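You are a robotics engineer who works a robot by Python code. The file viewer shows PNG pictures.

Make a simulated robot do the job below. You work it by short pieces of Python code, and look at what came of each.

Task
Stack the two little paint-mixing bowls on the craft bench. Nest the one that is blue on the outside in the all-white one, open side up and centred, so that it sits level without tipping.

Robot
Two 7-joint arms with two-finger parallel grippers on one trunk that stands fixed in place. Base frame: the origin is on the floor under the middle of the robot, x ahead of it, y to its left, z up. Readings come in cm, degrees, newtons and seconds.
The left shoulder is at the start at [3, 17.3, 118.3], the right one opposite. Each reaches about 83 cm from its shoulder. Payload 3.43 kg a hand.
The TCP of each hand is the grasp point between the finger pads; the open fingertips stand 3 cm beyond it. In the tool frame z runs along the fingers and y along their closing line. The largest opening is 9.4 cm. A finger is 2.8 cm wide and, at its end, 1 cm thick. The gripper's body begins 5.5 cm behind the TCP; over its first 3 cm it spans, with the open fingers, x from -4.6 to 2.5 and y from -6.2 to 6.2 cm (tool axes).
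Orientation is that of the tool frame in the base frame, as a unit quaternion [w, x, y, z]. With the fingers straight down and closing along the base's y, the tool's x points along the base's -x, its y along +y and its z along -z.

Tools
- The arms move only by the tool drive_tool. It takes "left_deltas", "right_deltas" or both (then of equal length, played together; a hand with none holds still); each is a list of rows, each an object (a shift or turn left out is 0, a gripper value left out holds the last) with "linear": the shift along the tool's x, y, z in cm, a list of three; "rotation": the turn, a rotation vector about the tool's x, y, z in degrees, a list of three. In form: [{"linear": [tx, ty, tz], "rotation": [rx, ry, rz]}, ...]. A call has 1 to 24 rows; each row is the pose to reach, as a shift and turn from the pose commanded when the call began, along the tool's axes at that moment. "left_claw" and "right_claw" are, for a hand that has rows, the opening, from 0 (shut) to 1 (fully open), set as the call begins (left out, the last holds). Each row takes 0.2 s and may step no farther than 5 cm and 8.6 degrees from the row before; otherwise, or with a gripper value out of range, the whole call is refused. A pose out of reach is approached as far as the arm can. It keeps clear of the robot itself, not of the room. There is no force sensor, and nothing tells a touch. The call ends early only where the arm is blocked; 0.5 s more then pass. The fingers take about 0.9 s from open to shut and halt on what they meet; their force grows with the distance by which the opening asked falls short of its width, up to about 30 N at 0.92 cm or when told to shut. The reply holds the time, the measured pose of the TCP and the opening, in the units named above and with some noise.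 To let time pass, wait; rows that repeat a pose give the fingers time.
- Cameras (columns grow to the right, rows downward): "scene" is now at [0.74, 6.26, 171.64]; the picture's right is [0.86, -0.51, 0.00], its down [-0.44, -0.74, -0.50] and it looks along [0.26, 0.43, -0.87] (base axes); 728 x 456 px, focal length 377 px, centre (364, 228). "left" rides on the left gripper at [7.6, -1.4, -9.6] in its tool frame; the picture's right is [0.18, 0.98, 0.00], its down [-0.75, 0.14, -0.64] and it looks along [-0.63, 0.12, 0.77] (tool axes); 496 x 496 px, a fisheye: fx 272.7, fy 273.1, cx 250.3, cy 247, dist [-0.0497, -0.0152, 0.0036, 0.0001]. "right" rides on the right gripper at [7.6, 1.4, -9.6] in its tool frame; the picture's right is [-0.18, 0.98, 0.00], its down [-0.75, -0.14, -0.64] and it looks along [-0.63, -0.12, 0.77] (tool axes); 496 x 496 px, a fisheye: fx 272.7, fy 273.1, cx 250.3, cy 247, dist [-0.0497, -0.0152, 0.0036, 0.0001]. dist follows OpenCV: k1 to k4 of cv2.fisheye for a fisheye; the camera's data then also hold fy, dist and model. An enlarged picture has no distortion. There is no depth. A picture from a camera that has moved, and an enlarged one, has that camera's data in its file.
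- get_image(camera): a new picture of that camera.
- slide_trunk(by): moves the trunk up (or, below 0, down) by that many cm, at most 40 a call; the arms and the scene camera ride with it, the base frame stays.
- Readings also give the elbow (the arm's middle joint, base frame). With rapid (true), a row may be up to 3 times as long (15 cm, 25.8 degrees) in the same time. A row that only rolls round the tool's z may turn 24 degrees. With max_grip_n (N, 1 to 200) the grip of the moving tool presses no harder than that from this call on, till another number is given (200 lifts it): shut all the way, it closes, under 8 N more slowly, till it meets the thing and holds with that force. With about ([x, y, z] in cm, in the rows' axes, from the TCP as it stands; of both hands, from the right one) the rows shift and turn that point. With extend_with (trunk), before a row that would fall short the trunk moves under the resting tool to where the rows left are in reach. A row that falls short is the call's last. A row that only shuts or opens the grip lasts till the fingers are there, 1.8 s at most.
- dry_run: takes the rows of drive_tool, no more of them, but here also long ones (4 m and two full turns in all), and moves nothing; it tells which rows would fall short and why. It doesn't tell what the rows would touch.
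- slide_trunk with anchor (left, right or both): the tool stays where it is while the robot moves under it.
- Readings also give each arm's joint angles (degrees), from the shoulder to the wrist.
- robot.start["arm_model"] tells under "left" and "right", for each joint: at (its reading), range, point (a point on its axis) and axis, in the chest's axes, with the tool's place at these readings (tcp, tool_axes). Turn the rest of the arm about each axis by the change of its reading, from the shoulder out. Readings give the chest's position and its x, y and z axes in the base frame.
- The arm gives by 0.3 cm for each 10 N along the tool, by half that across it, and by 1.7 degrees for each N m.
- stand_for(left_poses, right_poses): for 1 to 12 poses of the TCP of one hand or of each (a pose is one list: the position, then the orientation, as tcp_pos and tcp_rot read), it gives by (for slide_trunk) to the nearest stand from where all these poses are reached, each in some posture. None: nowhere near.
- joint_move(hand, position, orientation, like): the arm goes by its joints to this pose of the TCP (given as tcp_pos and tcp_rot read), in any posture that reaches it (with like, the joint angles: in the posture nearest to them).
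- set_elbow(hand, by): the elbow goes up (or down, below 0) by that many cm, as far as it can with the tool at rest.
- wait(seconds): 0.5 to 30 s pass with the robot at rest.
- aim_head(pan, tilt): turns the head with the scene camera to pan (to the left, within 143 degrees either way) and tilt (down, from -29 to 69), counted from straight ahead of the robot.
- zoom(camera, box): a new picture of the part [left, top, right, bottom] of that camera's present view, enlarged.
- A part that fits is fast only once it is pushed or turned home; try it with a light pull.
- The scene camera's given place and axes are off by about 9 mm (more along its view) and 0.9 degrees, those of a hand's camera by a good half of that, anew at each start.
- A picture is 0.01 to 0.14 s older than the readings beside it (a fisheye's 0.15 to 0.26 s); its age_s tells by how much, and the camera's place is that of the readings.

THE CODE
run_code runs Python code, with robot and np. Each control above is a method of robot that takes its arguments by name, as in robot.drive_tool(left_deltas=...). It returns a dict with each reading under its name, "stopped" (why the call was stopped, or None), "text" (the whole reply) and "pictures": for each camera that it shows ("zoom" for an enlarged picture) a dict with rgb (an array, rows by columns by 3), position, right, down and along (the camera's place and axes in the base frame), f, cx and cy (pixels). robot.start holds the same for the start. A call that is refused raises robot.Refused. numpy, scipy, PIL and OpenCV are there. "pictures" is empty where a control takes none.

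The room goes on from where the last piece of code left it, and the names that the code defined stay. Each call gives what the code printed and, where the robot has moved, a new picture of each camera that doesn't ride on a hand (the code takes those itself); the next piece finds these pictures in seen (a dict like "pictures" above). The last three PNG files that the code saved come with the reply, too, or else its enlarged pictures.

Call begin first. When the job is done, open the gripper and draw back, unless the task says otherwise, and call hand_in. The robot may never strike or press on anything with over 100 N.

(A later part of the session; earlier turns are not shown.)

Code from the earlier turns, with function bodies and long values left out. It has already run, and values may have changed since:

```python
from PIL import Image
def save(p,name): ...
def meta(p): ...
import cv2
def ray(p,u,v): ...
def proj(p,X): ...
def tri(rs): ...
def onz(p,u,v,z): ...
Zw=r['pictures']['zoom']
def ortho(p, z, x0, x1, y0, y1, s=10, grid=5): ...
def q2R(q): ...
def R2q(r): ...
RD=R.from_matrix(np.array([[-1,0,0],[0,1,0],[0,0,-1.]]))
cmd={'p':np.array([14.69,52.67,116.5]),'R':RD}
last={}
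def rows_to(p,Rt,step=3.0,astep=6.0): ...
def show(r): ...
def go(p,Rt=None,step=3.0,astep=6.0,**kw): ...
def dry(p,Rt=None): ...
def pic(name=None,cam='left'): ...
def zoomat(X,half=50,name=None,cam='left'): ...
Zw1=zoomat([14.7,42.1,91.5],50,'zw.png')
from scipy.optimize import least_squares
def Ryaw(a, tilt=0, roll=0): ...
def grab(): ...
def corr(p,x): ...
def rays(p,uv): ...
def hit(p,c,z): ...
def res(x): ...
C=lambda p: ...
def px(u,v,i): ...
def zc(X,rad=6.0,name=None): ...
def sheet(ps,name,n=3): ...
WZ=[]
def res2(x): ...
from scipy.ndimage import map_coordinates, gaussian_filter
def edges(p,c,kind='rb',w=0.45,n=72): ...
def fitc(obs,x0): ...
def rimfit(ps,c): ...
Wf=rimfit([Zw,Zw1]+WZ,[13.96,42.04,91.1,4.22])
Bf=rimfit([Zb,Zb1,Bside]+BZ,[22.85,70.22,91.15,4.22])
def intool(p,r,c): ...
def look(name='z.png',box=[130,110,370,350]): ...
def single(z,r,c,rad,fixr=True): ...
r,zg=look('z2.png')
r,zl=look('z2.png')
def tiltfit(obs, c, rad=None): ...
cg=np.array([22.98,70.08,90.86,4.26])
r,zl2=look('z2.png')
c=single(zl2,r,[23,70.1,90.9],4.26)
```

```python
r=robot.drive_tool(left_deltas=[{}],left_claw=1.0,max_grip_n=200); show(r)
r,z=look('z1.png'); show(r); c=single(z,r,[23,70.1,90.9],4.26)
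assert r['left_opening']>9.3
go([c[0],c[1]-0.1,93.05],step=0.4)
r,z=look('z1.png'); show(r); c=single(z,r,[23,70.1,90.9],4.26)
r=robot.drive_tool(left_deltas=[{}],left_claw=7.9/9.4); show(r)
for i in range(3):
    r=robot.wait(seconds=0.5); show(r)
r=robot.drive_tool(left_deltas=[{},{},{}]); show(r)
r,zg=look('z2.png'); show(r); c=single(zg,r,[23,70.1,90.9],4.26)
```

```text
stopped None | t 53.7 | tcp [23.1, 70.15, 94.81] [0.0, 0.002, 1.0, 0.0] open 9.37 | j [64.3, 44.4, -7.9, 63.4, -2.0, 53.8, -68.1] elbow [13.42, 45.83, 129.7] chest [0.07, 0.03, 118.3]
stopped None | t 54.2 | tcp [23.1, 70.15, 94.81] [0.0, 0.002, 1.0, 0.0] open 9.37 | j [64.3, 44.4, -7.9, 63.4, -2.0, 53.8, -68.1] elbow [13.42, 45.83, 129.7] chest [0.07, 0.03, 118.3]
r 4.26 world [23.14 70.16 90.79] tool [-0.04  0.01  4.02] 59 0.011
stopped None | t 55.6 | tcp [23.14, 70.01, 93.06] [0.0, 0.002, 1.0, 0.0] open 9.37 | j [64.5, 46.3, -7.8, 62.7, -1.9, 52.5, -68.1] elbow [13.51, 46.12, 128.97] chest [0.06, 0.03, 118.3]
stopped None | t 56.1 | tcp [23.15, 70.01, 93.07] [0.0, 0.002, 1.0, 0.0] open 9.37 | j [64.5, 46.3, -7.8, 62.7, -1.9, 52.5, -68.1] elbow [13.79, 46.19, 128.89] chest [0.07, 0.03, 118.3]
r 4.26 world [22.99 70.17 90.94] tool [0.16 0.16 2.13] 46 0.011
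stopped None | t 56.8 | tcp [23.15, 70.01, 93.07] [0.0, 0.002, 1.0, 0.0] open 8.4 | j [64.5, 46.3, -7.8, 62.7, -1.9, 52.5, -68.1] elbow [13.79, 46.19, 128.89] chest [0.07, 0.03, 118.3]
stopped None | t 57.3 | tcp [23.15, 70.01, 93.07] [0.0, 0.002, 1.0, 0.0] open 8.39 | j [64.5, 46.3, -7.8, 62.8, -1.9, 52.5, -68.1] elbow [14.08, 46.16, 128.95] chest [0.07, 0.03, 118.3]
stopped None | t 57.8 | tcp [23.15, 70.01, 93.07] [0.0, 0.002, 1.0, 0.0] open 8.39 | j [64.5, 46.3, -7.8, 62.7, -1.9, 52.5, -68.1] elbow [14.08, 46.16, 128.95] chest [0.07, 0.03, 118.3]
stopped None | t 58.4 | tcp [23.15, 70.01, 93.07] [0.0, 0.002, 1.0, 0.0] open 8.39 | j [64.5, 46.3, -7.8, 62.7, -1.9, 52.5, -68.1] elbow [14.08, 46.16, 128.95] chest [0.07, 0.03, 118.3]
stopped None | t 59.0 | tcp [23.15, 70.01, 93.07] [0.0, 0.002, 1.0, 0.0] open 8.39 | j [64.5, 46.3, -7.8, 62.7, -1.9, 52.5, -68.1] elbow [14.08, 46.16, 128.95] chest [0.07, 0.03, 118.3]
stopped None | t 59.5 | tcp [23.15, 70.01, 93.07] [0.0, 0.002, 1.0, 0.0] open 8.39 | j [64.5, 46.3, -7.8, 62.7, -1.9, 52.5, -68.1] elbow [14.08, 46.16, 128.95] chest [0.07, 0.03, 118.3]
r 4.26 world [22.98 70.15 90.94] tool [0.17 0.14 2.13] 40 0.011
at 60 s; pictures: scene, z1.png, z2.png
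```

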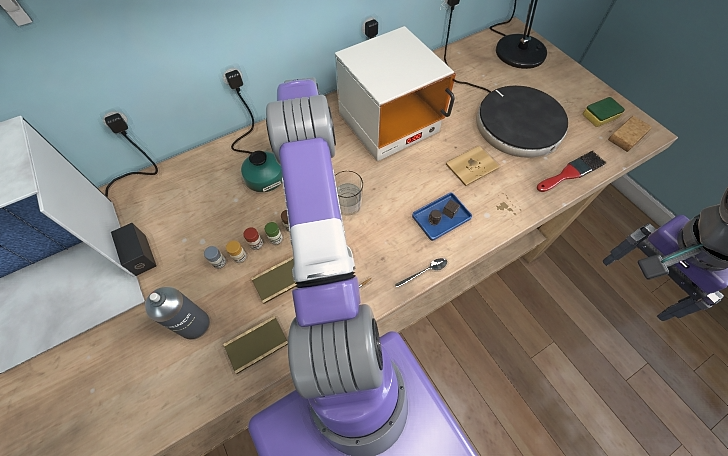

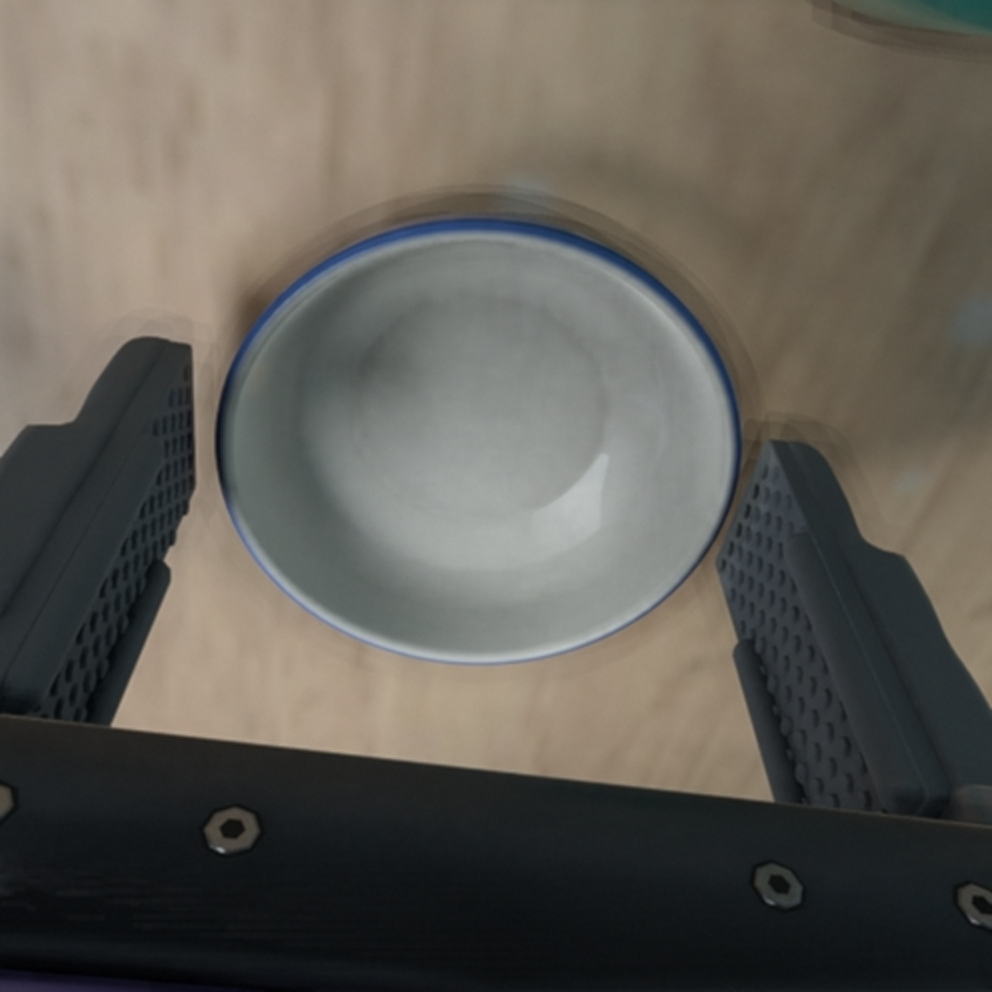

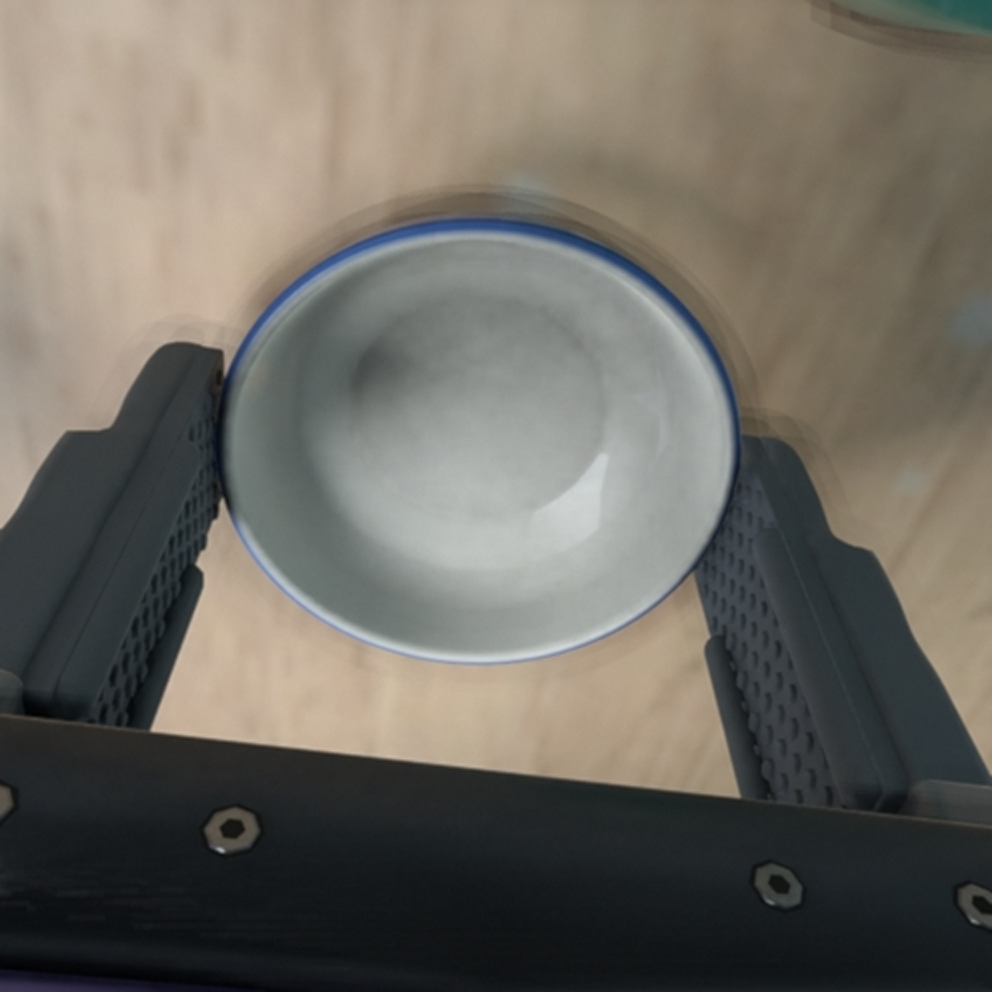

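```python
def held(name='z2.png'):
    r,z=look(name); show(r); t=np.array(r['left_tcp_pos'])
    c=single(z,r,t+q2R(r['left_tcp_rot']).apply([0.15,0.14,2.15]),4.26); print('  tilt',tiltfit([(C(z),edges(C(z),c))],c,4.26)); return r,z,c
p0=cmd['p'].copy()
for dz in (0.3,0.7,1.5):
    go(p0+[0,0,dz],step=0.3); r,z,c=held()
    if intool(None,r,c)[2]>2.4 or abs(r['left_opening']-8.39)>0.06: break
```

```text
stopped None | t 60.3 | tcp [23.07, 70.05, 93.23] [0.0, 0.002, 1.0, 0.0] open 8.39 | j [64.5, 46.0, -7.8, 62.8, -1.9, 52.7, -68.1] elbow [13.55, 46.01, 129.02] chest [0.07, 0.04, 118.3]
stopped None | t 60.8 | tcp [23.06, 70.05, 93.23] [0.0, 0.002, 1.0, 0.0] open 8.39 | j [64.5, 46.0, -7.8, 62.8, -1.9, 52.7, -68.1] elbow [13.55, 46.01, 129.02] chest [0.07, 0.04, 118.3]
r 4.26 world [23.05 70.17 91.07] tool [0.01 0.12 2.16] 40 0.011
  tilt (array([23.06, 70.19, 91.08,  0.3 ,  0.66,  4.26]), np.float64(0.004))
stopped None | t 61.7 | tcp [23.26, 70.06, 93.68] [0.0, 0.002, 1.0, 0.0] open 8.39 | j [64.3, 45.6, -7.8, 63.0, -2.0, 53.0, -68.0] elbow [13.7, 45.87, 129.22] chest [0.07, 0.05, 118.3]
stopped None | t 62.2 | tcp [23.25, 70.06, 93.69] [0.0, 0.002, 1.0, 0.0] open 8.39 | j [64.3, 45.6, -7.8, 63.0, -2.0, 53.0, -67.9] elbow [13.7, 45.87, 129.22] chest [0.07, 0.04, 118.3]
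r 4.26 world [23.17 70.07 91.52] tool [0.08 0.01 2.17] 40 0.01
  tilt (array([23.18, 70.09, 91.52,  0.27,  0.71,  4.26]), np.float64(0.003))
stopped None | t 63.1 | tcp [23.19, 69.97, 94.53] [0.0, 0.002, 1.0, 0.0] open 8.39 | j [64.1, 44.6, -7.9, 63.1, -2.1, 53.8, -67.9] elbow [13.55, 45.56, 129.73] chest [0.07, 0.04, 118.3]
stopped None | t 63.6 | tcp [23.2, 69.97, 94.52] [0.0, 0.002, 1.0, 0.0] open 8.39 | j [64.1, 44.6, -7.8, 63.1, -2.1, 53.9, -67.9] elbow [13.55, 45.56, 129.73] chest [0.07, 0.04, 118.3]
r 4.26 world [23.05 70.12 92.5 ] tool [0.15 0.15 2.02] 40 0.01
  tilt (array([ 2.306e+01,  7.014e+01,  9.248e+01, -4.000e-02,  7.800e-01,
        4.260e+00]), np.float64(0.005))
at 64 s; pictures: scene, z2.png
```

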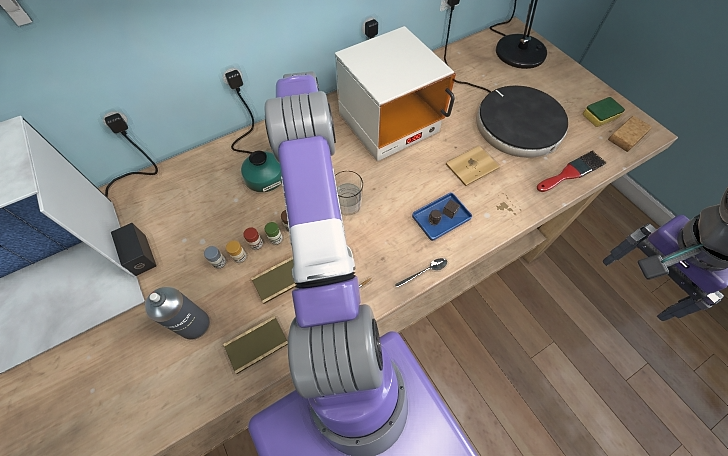

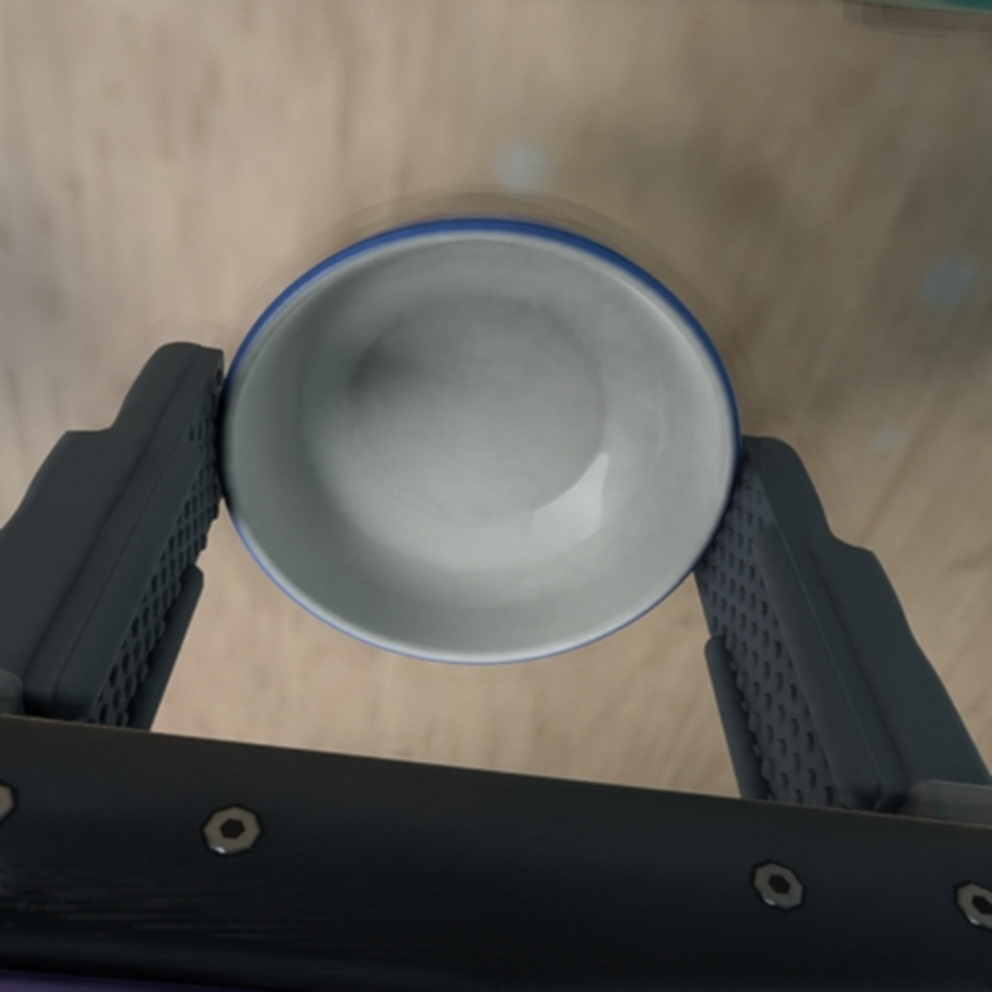

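```python
robot.wait(seconds=4); r,z,c=held()
assert intool(None,r,c)[2]<2.3
p0=cmd['p'].copy()
go([p0[0],p0[1],105],step=1.2); r,z,c=held()
assert intool(None,r,c)[2]<2.35
dry([14.1,42,105])
go([15.5,60,105],step=1.2)
go([14.15,41.95,105],step=1.2)
r,z,c=held(); pic('l.png'); dry([14.15,41.95,93.8])
```

```text
stopped None | t 68.1 | tcp [23.2, 69.97, 94.51] [0.0, 0.002, 1.0, 0.0] open 8.39 | j [64.1, 44.6, -7.8, 63.1, -2.1, 53.9, -67.9] elbow [13.55, 45.56, 129.73] chest [0.07, 0.04, 118.3]
r 4.26 world [23.04 70.11 92.49] tool [0.16 0.14 2.02] 40 0.011
  tilt (array([ 2.306e+01,  7.014e+01,  9.248e+01, -3.000e-02,  7.400e-01,
        4.260e+00]), np.float64(0.005))
stopped None | t 70.4 | tcp [23.13, 69.98, 104.96] [0.0, 0.002, 1.0, 0.0] open 8.39 | j [62.2, 34.6, -8.3, 62.1, -2.9, 65.0, -67.6] elbow [12.35, 43.7, 135.06] chest [0.08, 0.04, 118.3]
stopped None | t 70.9 | tcp [23.13, 69.98, 104.93] [0.0, 0.002, 1.0, 0.0] open 8.39 | j [62.3, 34.7, -8.3, 62.1, -2.9, 65.0, -67.6] elbow [12.35, 43.7, 135.06] chest [0.08, 0.04, 118.3]
r 4.26 world [ 23.04  70.19 102.93] tool [0.09 0.21 2.  ] 22 0.009
  tilt (array([ 23.06,  70.2 , 102.89,  -1.  ,   0.69,   4.26]), np.float64(0.004))
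every row is in reach
stopped None | t 73.5 | tcp [15.51, 59.92, 105.04] [0.0, 0.001, 1.0, 0.0] open 8.39 | j [63.0, 13.8, -10.2, 100.9, -4.9, 46.5, -69.7] elbow [7.5, 37.4, 143.59] chest [0.07, 0.03, 118.3]
stopped None | t 77.0 | tcp [14.3, 41.84, 104.95] [0.0, 0.002, 1.0, 0.0] open 8.39 | j [54.8, -8.1, -6.0, 140.3, -20.3, 31.7, -45.1] elbow [2.29, 27.96, 148.85] chest [0.07, 0.01, 118.3]
stopped None | t 77.5 | tcp [14.31, 41.88, 104.94] [0.0, 0.002, 1.0, 0.0] open 8.39 | j [54.8, -8.0, -6.1, 140.2, -20.2, 31.7, -45.3] elbow [2.29, 27.96, 148.85] chest [0.07, 0.03, 118.3]
r 4.26 world [ 14.04  42.01 102.8 ] tool [0.27 0.13 2.14] 39 0.01
  tilt (array([ 14.05,  42.03, 102.8 ,   0.17,   0.64,   4.26]), np.float64(0.003))
every row is in reach
at 78 s; pictures: scene, z2.png, l.png
```

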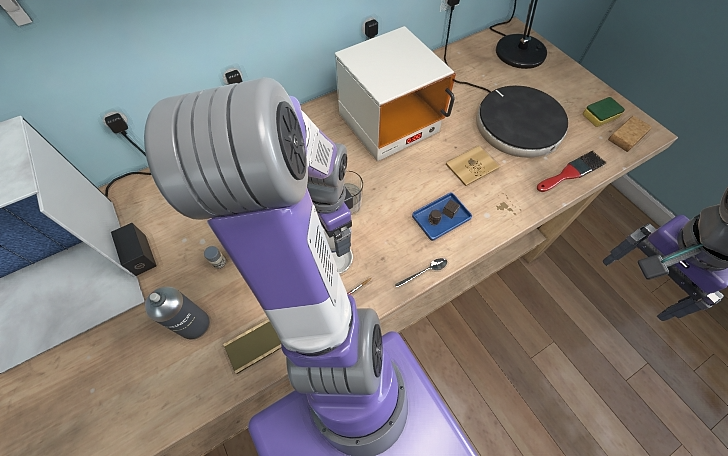

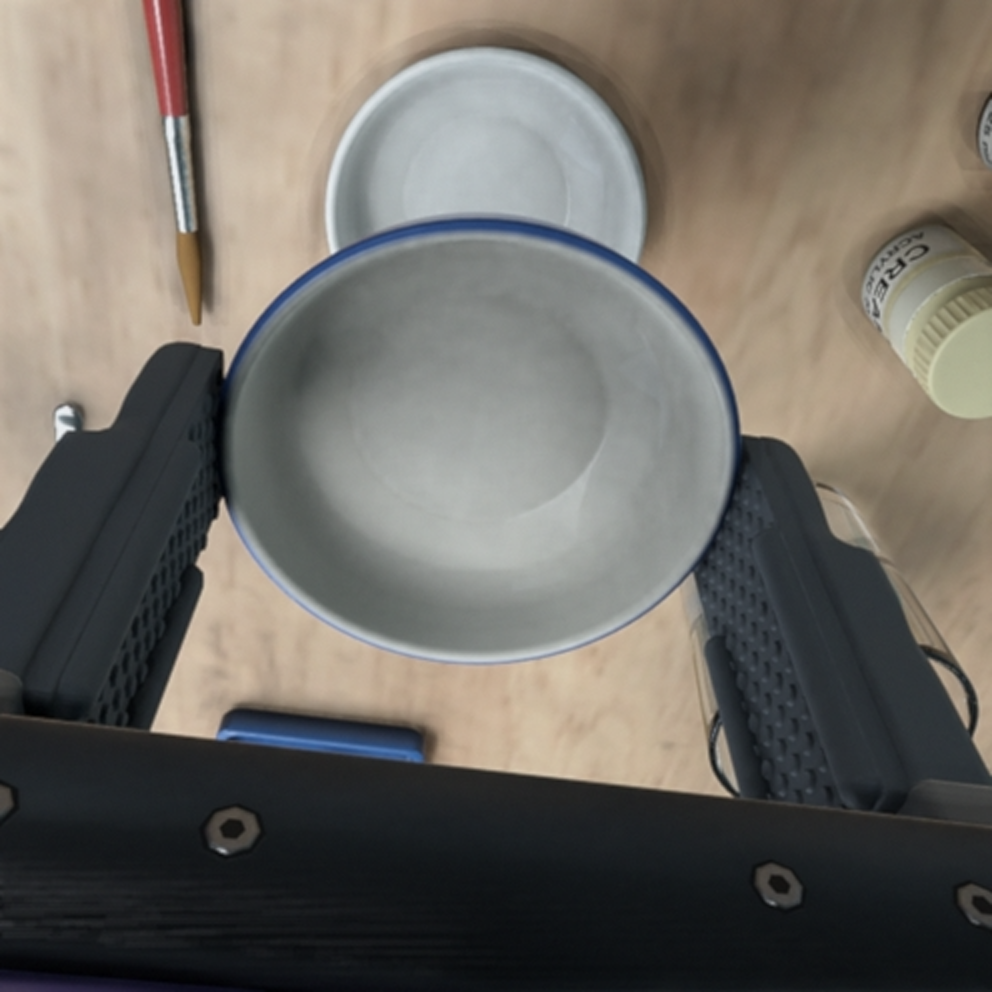

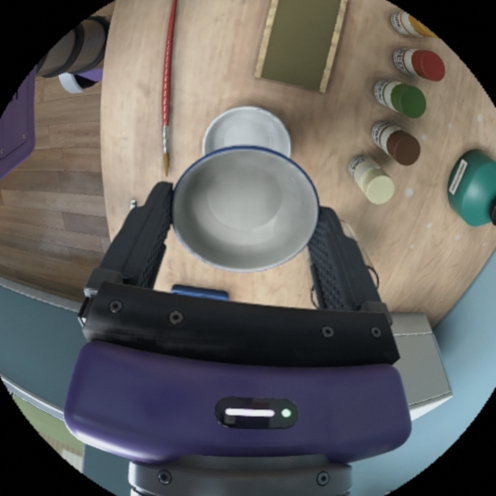

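```python
def whitefit(z,c0=[14.08,42.06,90.95]):
    q=C(z); c=np.r_[c0,4.25]
    for it in range(2):
        pts=edges(q,c,n=180,w=0.35)
        # keep points outside of the held bowl
        rr=np.linalg.norm(hit(q,rays(q,pts),cb[2])[:,:2]-cb[:2],axis=1); pts=np.array(pts)[rr>4.5]
        if len(pts)<8: print('few'); return c
        s_=least_squares(lambda x:np.linalg.norm(hit(q,rays(q,pts),c[2])[:,:2]-x[:2],axis=1)-4.25,c[:2],loss='cauchy',f_scale=0.03); c[:2]=s_.x
    s3=least_squares(lambda x:np.linalg.norm(hit(q,rays(q,pts),x[2])[:,:2]-x[:2],axis=1)-4.25,c[:3],loss='cauchy',f_scale=0.03)
    print('white',c.round(2),len(pts),np.median(abs(s_.fun)).round(3),'free z',s3.x.round(2)); return c
cb=c; whitefit(z)
go([14.15,41.98,99],step=1.0); r,z,cb=held('z1.png'); whitefit(z)
go([14.15,41.98,96.3],step=0.6); r,z,cb=held('z2.png')
zs=zoomat([14.1,42,92],40,'s.png',cam='scene')
```

```text
white [13.97 42.1  90.95  4.25] 95 0.008 free z [13.98 42.1  90.87]
stopped None | t 79.3 | tcp [14.16, 41.79, 98.87] [0.0, 0.001, 1.0, 0.0] open 8.39 | j [55.9, 3.5, -7.9, 142.0, -27.2, 18.4, -39.0] elbow [5.75, 32.76, 146.73] chest [0.08, 0.05, 118.3]
stopped None | t 79.8 | tcp [14.17, 41.8, 98.91] [0.0, 0.002, 1.0, 0.0] open 8.39 | j [55.9, 3.5, -7.8, 142.0, -27.2, 18.4, -39.1] elbow [5.47, 32.83, 146.84] chest [0.08, 0.04, 118.3]
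r 4.26 world [14.12 42.01 96.79] tool [0.05 0.21 2.12] 40 0.01
  tilt (array([14.15, 42.05, 96.78,  0.24,  0.78,  4.26]), np.float64(0.005))
white [14.08 42.11 90.95  4.25] 58 0.017 free z [14.12 42.12 90.66]
stopped None | t 81.2 | tcp [14.21, 41.88, 96.47] [0.0, 0.002, 1.0, 0.0] open 8.39 | j [54.8, 9.1, -10.4, 142.1, -32.5, 12.7, -34.1] elbow [7.32, 34.87, 145.2] chest [0.07, 0.04, 118.3]
stopped None | t 81.7 | tcp [14.22, 41.89, 96.45] [0.0, 0.002, 1.0, 0.0] open 8.39 | j [54.7, 9.2, -10.4, 142.1, -32.6, 12.7, -34.0] elbow [7.32, 34.87, 145.2] chest [0.07, 0.04, 118.3]
r 4.26 world [14.06 41.96 94.27] tool [0.16 0.07 2.18] 40 0.01
  tilt (array([1.408e+01, 4.199e+01, 9.426e+01, 4.000e-02, 7.200e-01, 4.260e+00]), np.float64(0.005))
at 82 s; pictures: scene, z1.png, z2.png, s.png
```

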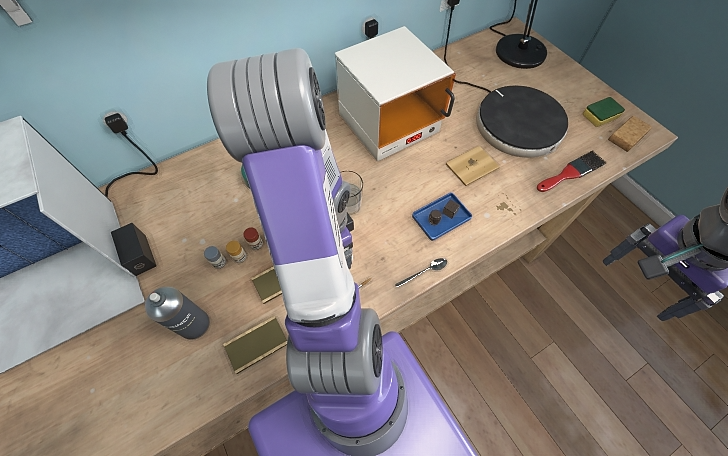

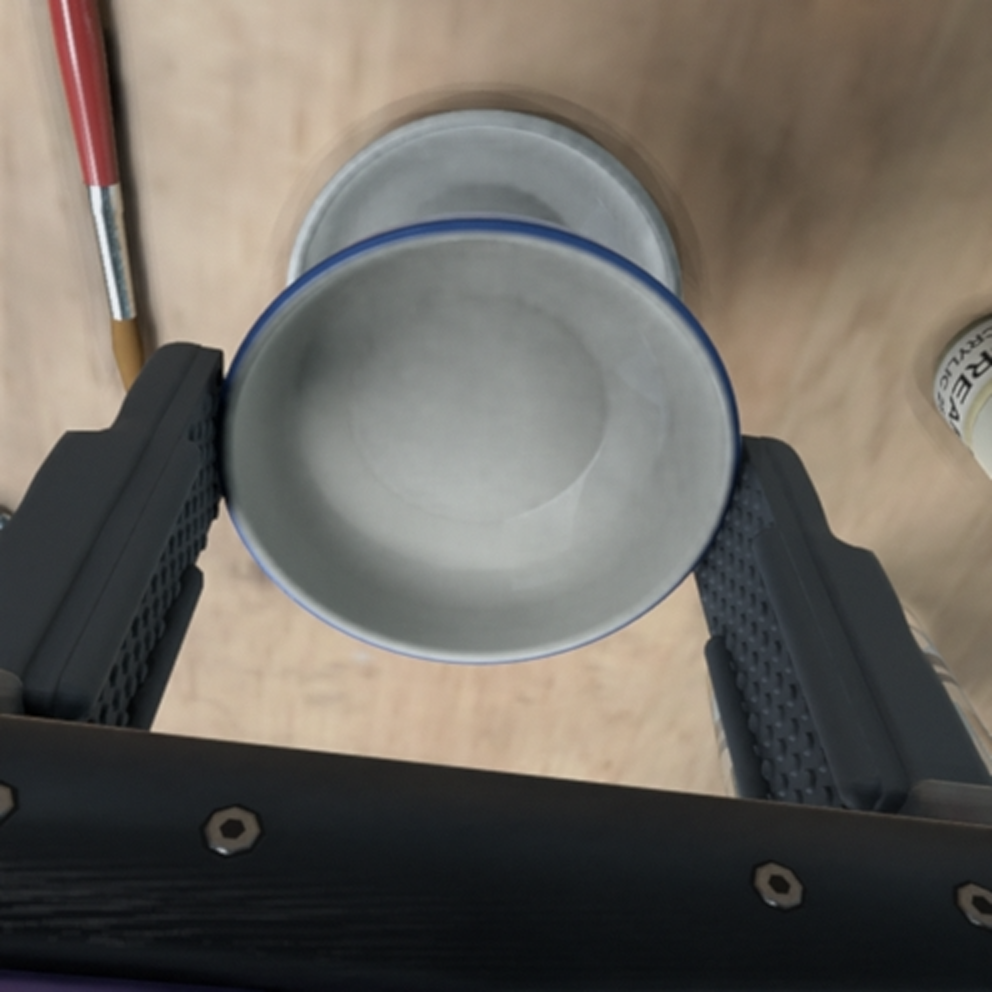

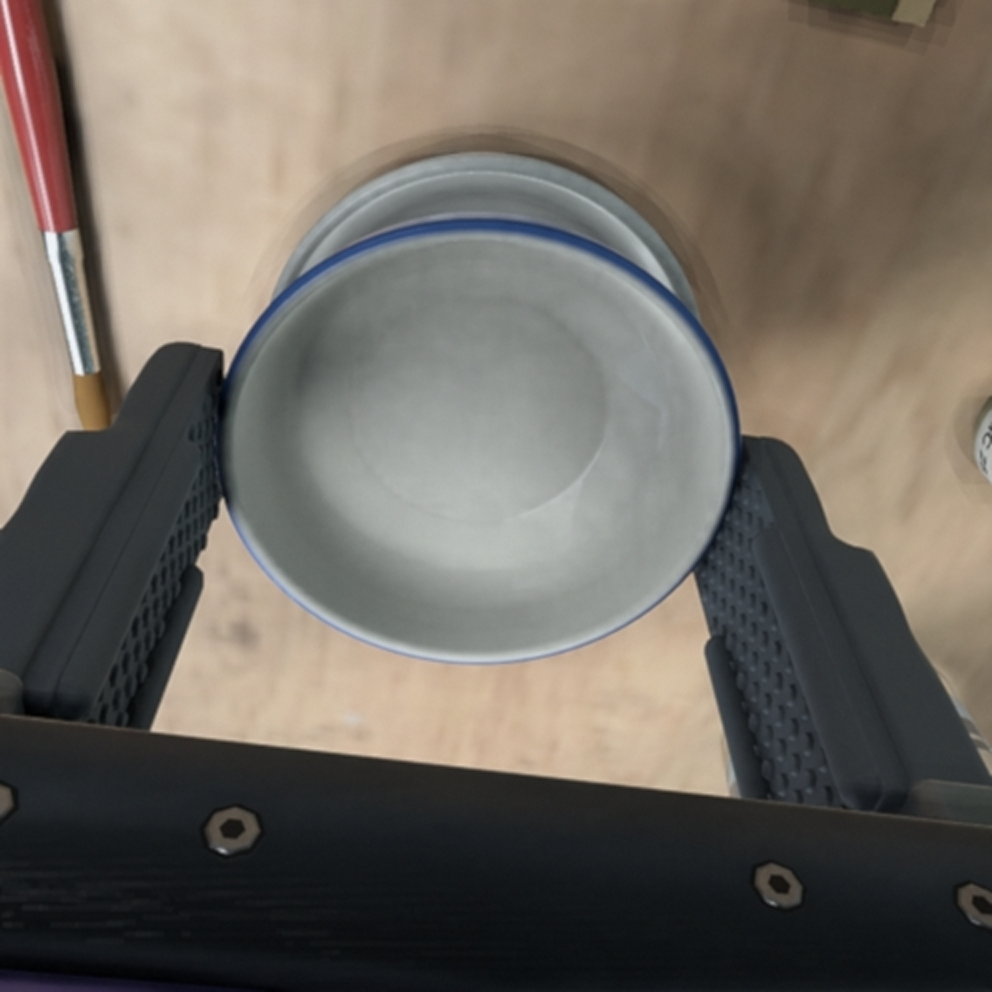

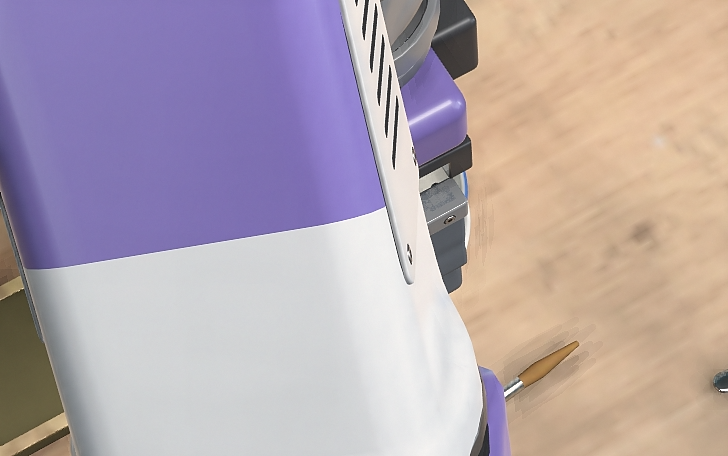

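```python
def topfit(z,zw=90.9):
    # white near edge (outer silhouette), any view angle
    q=C(z); im=gaussian_filter(q['rgb'].astype(float),(0.8,0.8,0)); ch=(im[...,0]-im[...,2])/(im.sum(2)+1)*3; P=[]
    for a in np.radians(np.arange(135,250,3)):
        rr=np.linspace(3.95,4.8,120); X=np.stack([14.05+rr*np.cos(a),42.1+rr*np.sin(a),np.full(120,zw)],1); uv=proj(q,X)
        v=map_coordinates(ch,[uv[:,1],uv[:,0]],order=1); 
        i=np.argmax(v>0.5*v[-10:].mean()) 
        if i>3 and v[i-4:i].min()>-0.15: P.append(X[i,:2])
    P=np.array(P); s_=least_squares(lambda x:np.linalg.norm(P-x,axis=1)-4.27,[14,42],loss='cauchy',f_scale=0.03); print('  white near edge centre',s_.x.round(2),len(P))
def gap(z):
    im=z['rgb'].astype(float)[:,238:252].mean(1); ch=(im[:,0]-im[:,2])/(im.sum(1)+1)*3
    a=np.argmax(ch<0.1); b=np.argmax(ch<-0.4); 
    fa=a-1+(ch[a-1]-0.1)/(ch[a-1]-ch[a]); print('  rows white/blue',round(fa,1),b)
topfit(z);gap(z)
crops=[]
for zz_ in (95.2,94.6,94.35):
    go([14.15,42.08,zz_],step=0.3); r,z,cb=held('z2.png'); topfit(z); gap(z); crops.append(z['rgb'][60:260])
Image.fromarray(cv2.resize(np.concatenate(crops,0).astype(np.uint8),None,fx=2,fy=2,interpolation=cv2.INTER_CUBIC)).save('z2.png')
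```

```text
white near edge centre [14.11 42.07] 39
  rows white/blue 76.5 109
stopped None | t 82.7 | tcp [14.22, 41.97, 95.19] [0.0, 0.002, 1.0, 0.0] open 8.39 | j [53.8, 11.9, -12.0, 141.4, -34.2, 10.5, -32.3] elbow [8.27, 35.97, 144.39] chest [0.08, 0.04, 118.3]
stopped None | t 83.2 | tcp [14.21, 41.97, 95.2] [0.0, 0.002, 1.0, 0.0] open 8.39 | j [53.8, 11.9, -12.0, 141.4, -34.2, 10.5, -32.3] elbow [8.2, 35.84, 144.24] chest [0.07, 0.04, 118.3]
r 4.26 world [14.08 42.17 92.96] tool [0.13 0.2  2.24] 40 0.011
  tilt (array([1.410e+01, 4.220e+01, 9.294e+01, 1.000e-02, 7.300e-01, 4.260e+00]), np.float64(0.004))
  white near edge centre [13.99 42.08] 39
  rows white/blue 82.2 109
stopped None | t 84.1 | tcp [14.18, 42.05, 94.72] [0.0, 0.002, 1.0, 0.0] open 8.39 | j [53.6, 13.0, -12.4, 141.2, -34.7, 9.6, -31.9] elbow [8.85, 36.32, 144.31] chest [0.01, -0.04, 118.31]
stopped None | t 84.6 | tcp [14.18, 42.08, 94.72] [0.0, 0.002, 1.0, 0.0] open 8.39 | j [53.6, 13.0, -12.5, 141.2, -34.7, 9.7, -31.9] elbow [8.85, 36.32, 144.31] chest [0.01, -0.01, 118.31]
r 4.26 world [13.99 42.17 92.58] tool [0.19 0.08 2.14] 40 0.011
  tilt (array([14.01, 42.19, 92.59,  0.21,  0.59,  4.26]), np.float64(0.004))
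  white near edge centre [13.94 42.05] 39
  rows white/blue 87.5 110
stopped None | t 85.0 | tcp [14.18, 42.06, 94.72] [0.0, 0.002, 1.0, 0.0] open 8.39 | j [53.0, 13.1, -13.0, 141.2, -35.1, 9.5, -31.4] elbow [8.78, 36.18, 144.38] chest [-0.02, -0.05, 118.32]
stopped None | t 85.5 | tcp [14.18, 42.07, 94.72] [0.0, 0.002, 1.0, 0.0] open 8.39 | j [53.1, 13.1, -13.0, 141.2, -35.1, 9.5, -31.4] elbow [8.78, 36.18, 144.38] chest [-0.01, -0.04, 118.31]
r 4.26 world [14.13 42.29 92.42] tool [0.06 0.22 2.3 ] 40 0.011
  tilt (array([14.13, 42.31, 92.43,  0.14,  0.54,  4.26]), np.float64(0.003))
  white near edge centre [14.02 42.18] 39
  rows white/blue 87.4 110
at 86 s; pictures: scene, z2.png
```

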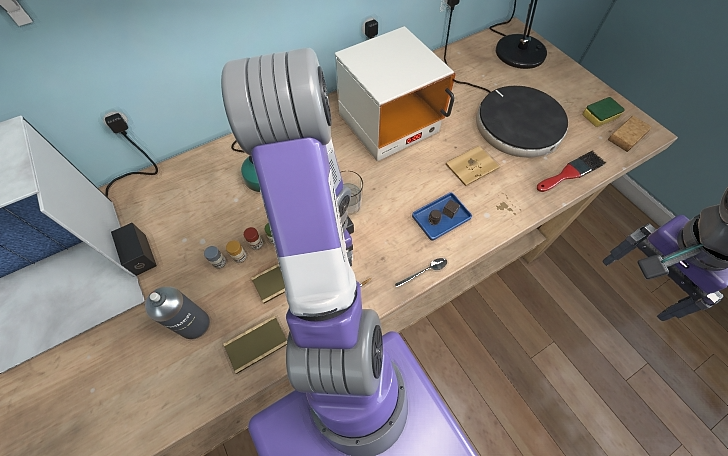

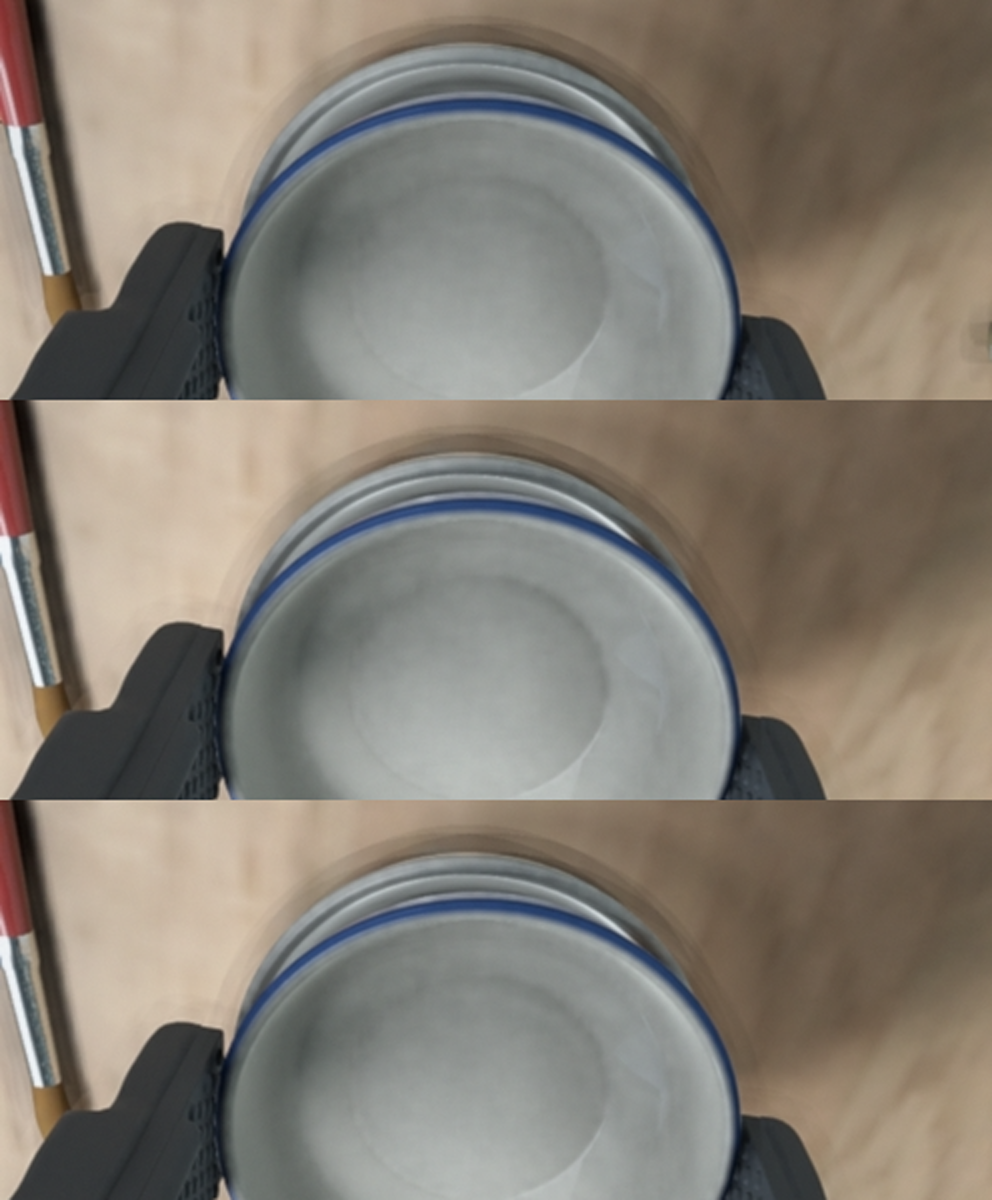

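```python
go([14.12,42.03,94.62],step=0.3); r,z,cb=held('z1.png'); topfit(z); gap(z)
r=robot.drive_tool(left_deltas=[{}],left_claw=8.75/9.4); show(r)
r=robot.drive_tool(left_deltas=[{}],left_claw=1.0); show(r)
r,z,cb=held('z2.png'); topfit(z); gap(z)
```

```text
stopped None | t 86.0 | tcp [14.17, 42.06, 94.72] [0.0, 0.001, 1.0, 0.0] open 8.39 | j [52.9, 12.9, -13.2, 141.4, -35.2, 9.3, -31.3] elbow [8.5, 36.07, 143.95] chest [-0.03, -0.09, 118.26]
stopped None | t 86.5 | tcp [14.17, 42.06, 94.72] [0.0, 0.001, 1.0, 0.0] open 8.39 | j [52.9, 12.9, -13.2, 141.4, -35.2, 9.3, -31.3] elbow [8.5, 36.07, 143.95] chest [-0.03, -0.1, 118.27]
r 4.26 world [14.13 42.3  92.42] tool [0.04 0.24 2.3 ] 41 0.012
  tilt (array([14.13, 42.32, 92.43,  0.16,  0.58,  4.26]), np.float64(0.003))
  white near edge centre [14.02 42.18] 39
  rows white/blue 87.5 110
stopped None | t 87.1 | tcp [14.24, 41.98, 94.45] [0.0, 0.001, 1.0, 0.0] open 8.74 | j [52.3, 13.3, -13.9, 141.6, -35.8, 8.7, -30.8] elbow [9.01, 36.04, 143.98] chest [-0.02, -0.06, 118.26]
stopped None | t 87.7 | tcp [14.25, 41.97, 94.46] [0.0, 0.001, 1.0, 0.0] open 9.4 | j [52.3, 13.4, -13.9, 141.6, -35.8, 8.7, -30.8] elbow [9.01, 36.04, 143.98] chest [-0.03, -0.08, 118.27]
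stopped None | t 88.2 | tcp [14.25, 41.97, 94.46] [0.0, 0.001, 1.0, 0.0] open 9.4 | j [52.3, 13.4, -13.9, 141.6, -35.8, 8.7, -30.8] elbow [9.01, 36.04, 143.98] chest [-0.03, -0.08, 118.27]
r 4.26 world [14.13 42.16 92.51] tool [0.12 0.19 1.95] 46 0.01
  tilt (array([1.414e+01, 4.218e+01, 9.251e+01, 5.000e-02, 6.100e-01, 4.260e+00]), np.float64(0.006))
  white near edge centre [14.05 42.05] 39
  rows white/blue 91.5 114
at 88 s; pictures: scene, z1.png, z2.png
```

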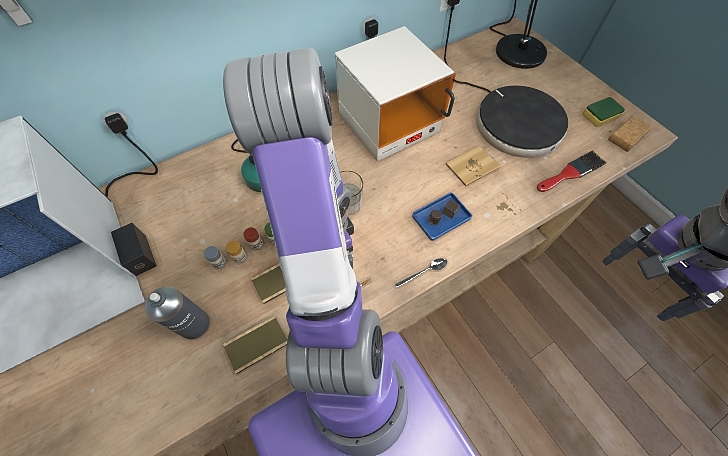

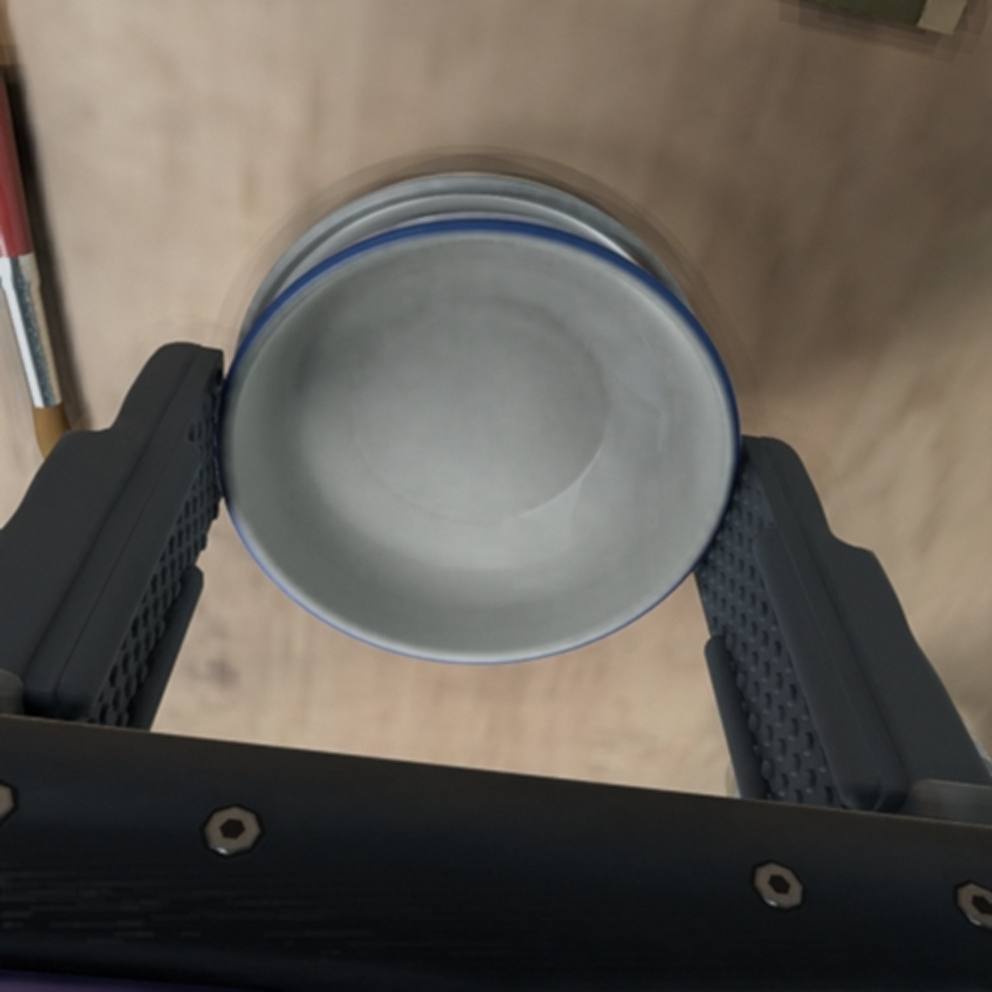

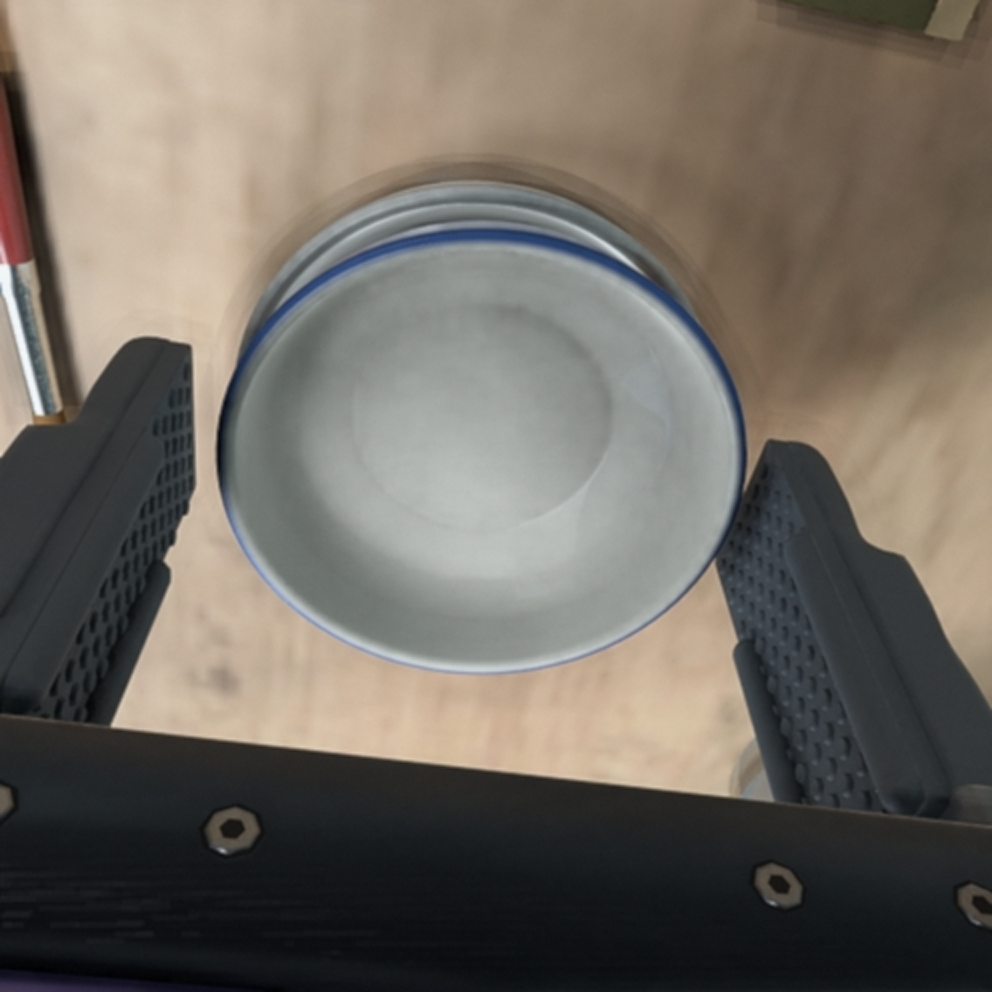

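```python
go([14.12,42.1,97],step=0.5); go([14.12,42.1,105],step=2)
V=[]
def view(X=[14.1,42.1,91.2],rad=5.3):
    robot.wait(seconds=0.6); z=zc(X,rad); V.append(z); return z
view()
for P,Rt in [([22.5,43.4,105],Ryaw(0,0)),([18,60,106],Ryaw(0,0)),([14,68,104],Ryaw(-30,0))]:
    t=robot.dry_run(left_deltas=rows_to(P,Rt,5,8))['text']; print(t)
    if 'every row is in reach' not in t: break
    go(P,Rt,3,7); view()
sheet(V,'m.png',2); pic('l.png')
```

```text
stopped None | t 89.6 | tcp [14.21, 42.13, 96.92] [0.0, 0.001, 1.0, 0.0] open 9.4 | j [55.7, 7.9, -9.3, 141.7, -30.8, 14.1, -36.0] elbow [6.91, 34.35, 145.56] chest [-0.04, -0.09, 118.27]
stopped None | t 90.9 | tcp [14.04, 42.11, 104.83] [0.0, 0.001, 1.0, 0.0] open 9.4 | j [54.8, -7.9, -6.5, 139.9, -20.1, 31.7, -45.9] elbow [1.9, 27.99, 148.99] chest [-0.02, -0.08, 118.27]
every row is in reach
stopped None | t 92.5 | tcp [22.56, 43.3, 104.83] [-0.002, 0.001, 1.0, 0.0] open 9.4 | j [49.0, 1.5, 0.9, 129.0, -22.9, 36.6, -31.2] elbow [6.04, 31.66, 147.12] chest [-0.02, -0.07, 118.27]
every row is in reach
stopped None | t 94.7 | tcp [17.88, 60.0, 105.98] [0.0, 0.001, 1.0, -0.001] open 9.4 | j [66.5, 14.2, -2.0, 98.5, -9.0, 49.0, -63.7] elbow [7.16, 37.73, 143.45] chest [-0.02, -0.08, 118.27]
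every row is in reach
stopped None | t 96.8 | tcp [13.98, 67.93, 103.94] [0.001, 0.26, 0.966, -0.001] open 9.4 | j [78.1, 25.5, 2.4, 79.8, -6.9, 55.5, -103.3] elbow [6.72, 42.34, 138.57] chest [-0.02, -0.09, 118.27]
at 97 s; pictures: scene, m.png, l.png
```

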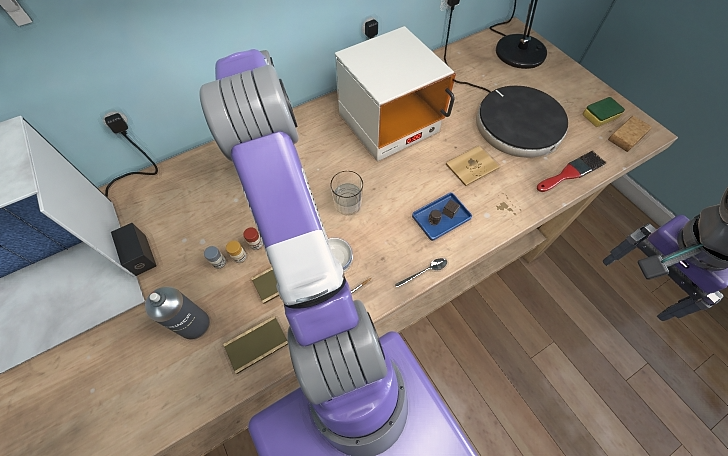

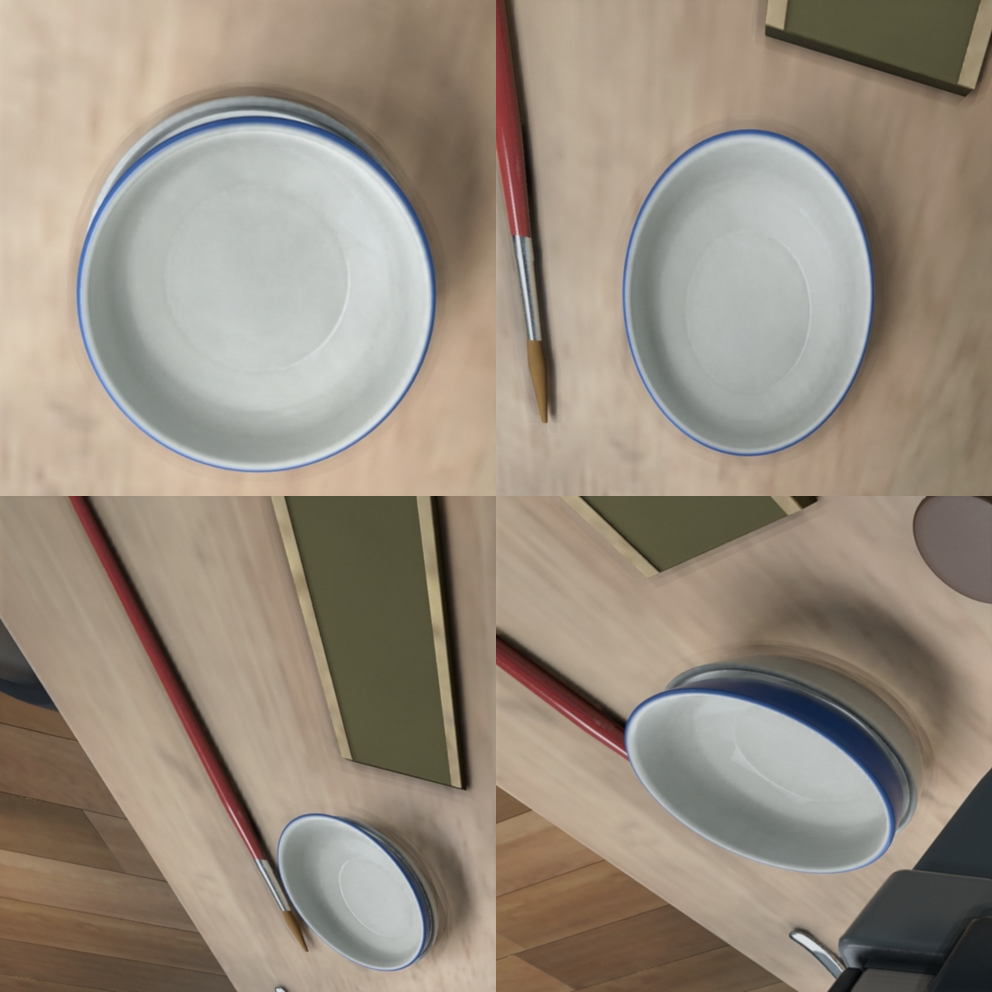

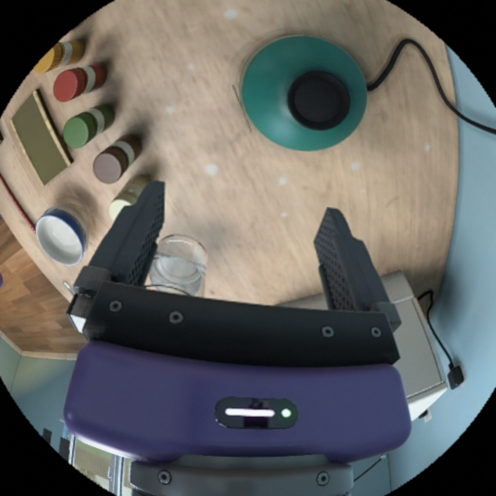

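```python
c=rimfit(V,[14.1,42.15,92.5,4.26])
print('tilt',tiltfit([(C(z),edges(C(z),c)) for z in V],c))
print('white before',tiltfit([(C(z),edges(C(z),Wf)) for z in [Zw,Zw1]+WZ],Wf))
go([14,64,114],Ryaw(0,0),3,7)
cr={'p':np.array([48.0,2.24,118.55]),'R':RD}
def rrows(p,Rt,step=3.0,astep=7.0):
    p=np.array(p,float); dp=cr['R'].inv().apply(p-cr['p']); rv=(cr['R'].inv()*Rt).as_rotvec(degrees=True)
    n=int(max(1,np.ceil(np.linalg.norm(dp)/step),np.ceil(np.linalg.norm(rv)/astep)))
    return [{'linear':(dp*(i+1)/n).tolist(),'rotation':(rv*(i+1)/n).tolist()} for i in range(n)]
Rs=Ryaw(128,-42); print(Rs.as_matrix().round(2))
print(robot.dry_run(right_deltas=rrows([33,19,106],Rs))['text'])
print(robot.dry_run(right_deltas=rrows([31,21,94],Rs))['text'])
```

```text
[14.08 42.15 92.65  4.21] 0.039 [72, 72, 46, 43]
    [14.03 42.19  4.21]
    [14.06 42.12  4.2 ]
    [14.11 42.14  4.22]
    [14.17 42.15  4.19]
tilt (array([14.07, 42.19, 92.55, -1.43,  1.42,  4.22]), np.float64(0.025))
white before (array([14.07, 42.06, 90.98, -1.09, -0.18,  4.25]), np.float64(0.036))
stopped None | t 98.8 | tcp [13.96, 63.82, 114.02] [0.0, -0.001, 1.0, 0.001] open 9.4 | j [71.6, 11.2, -2.5, 85.5, -5.6, 64.1, -72.4] elbow [5.94, 36.79, 144.42] chest [-0.04, -0.1, 118.27]
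[[ 0.46 -0.79 -0.41]
 [-0.59 -0.62  0.53]
 [-0.67  0.   -0.74]]
every row is in reach
every row is in reach
at 99 s; pictures: scene
```

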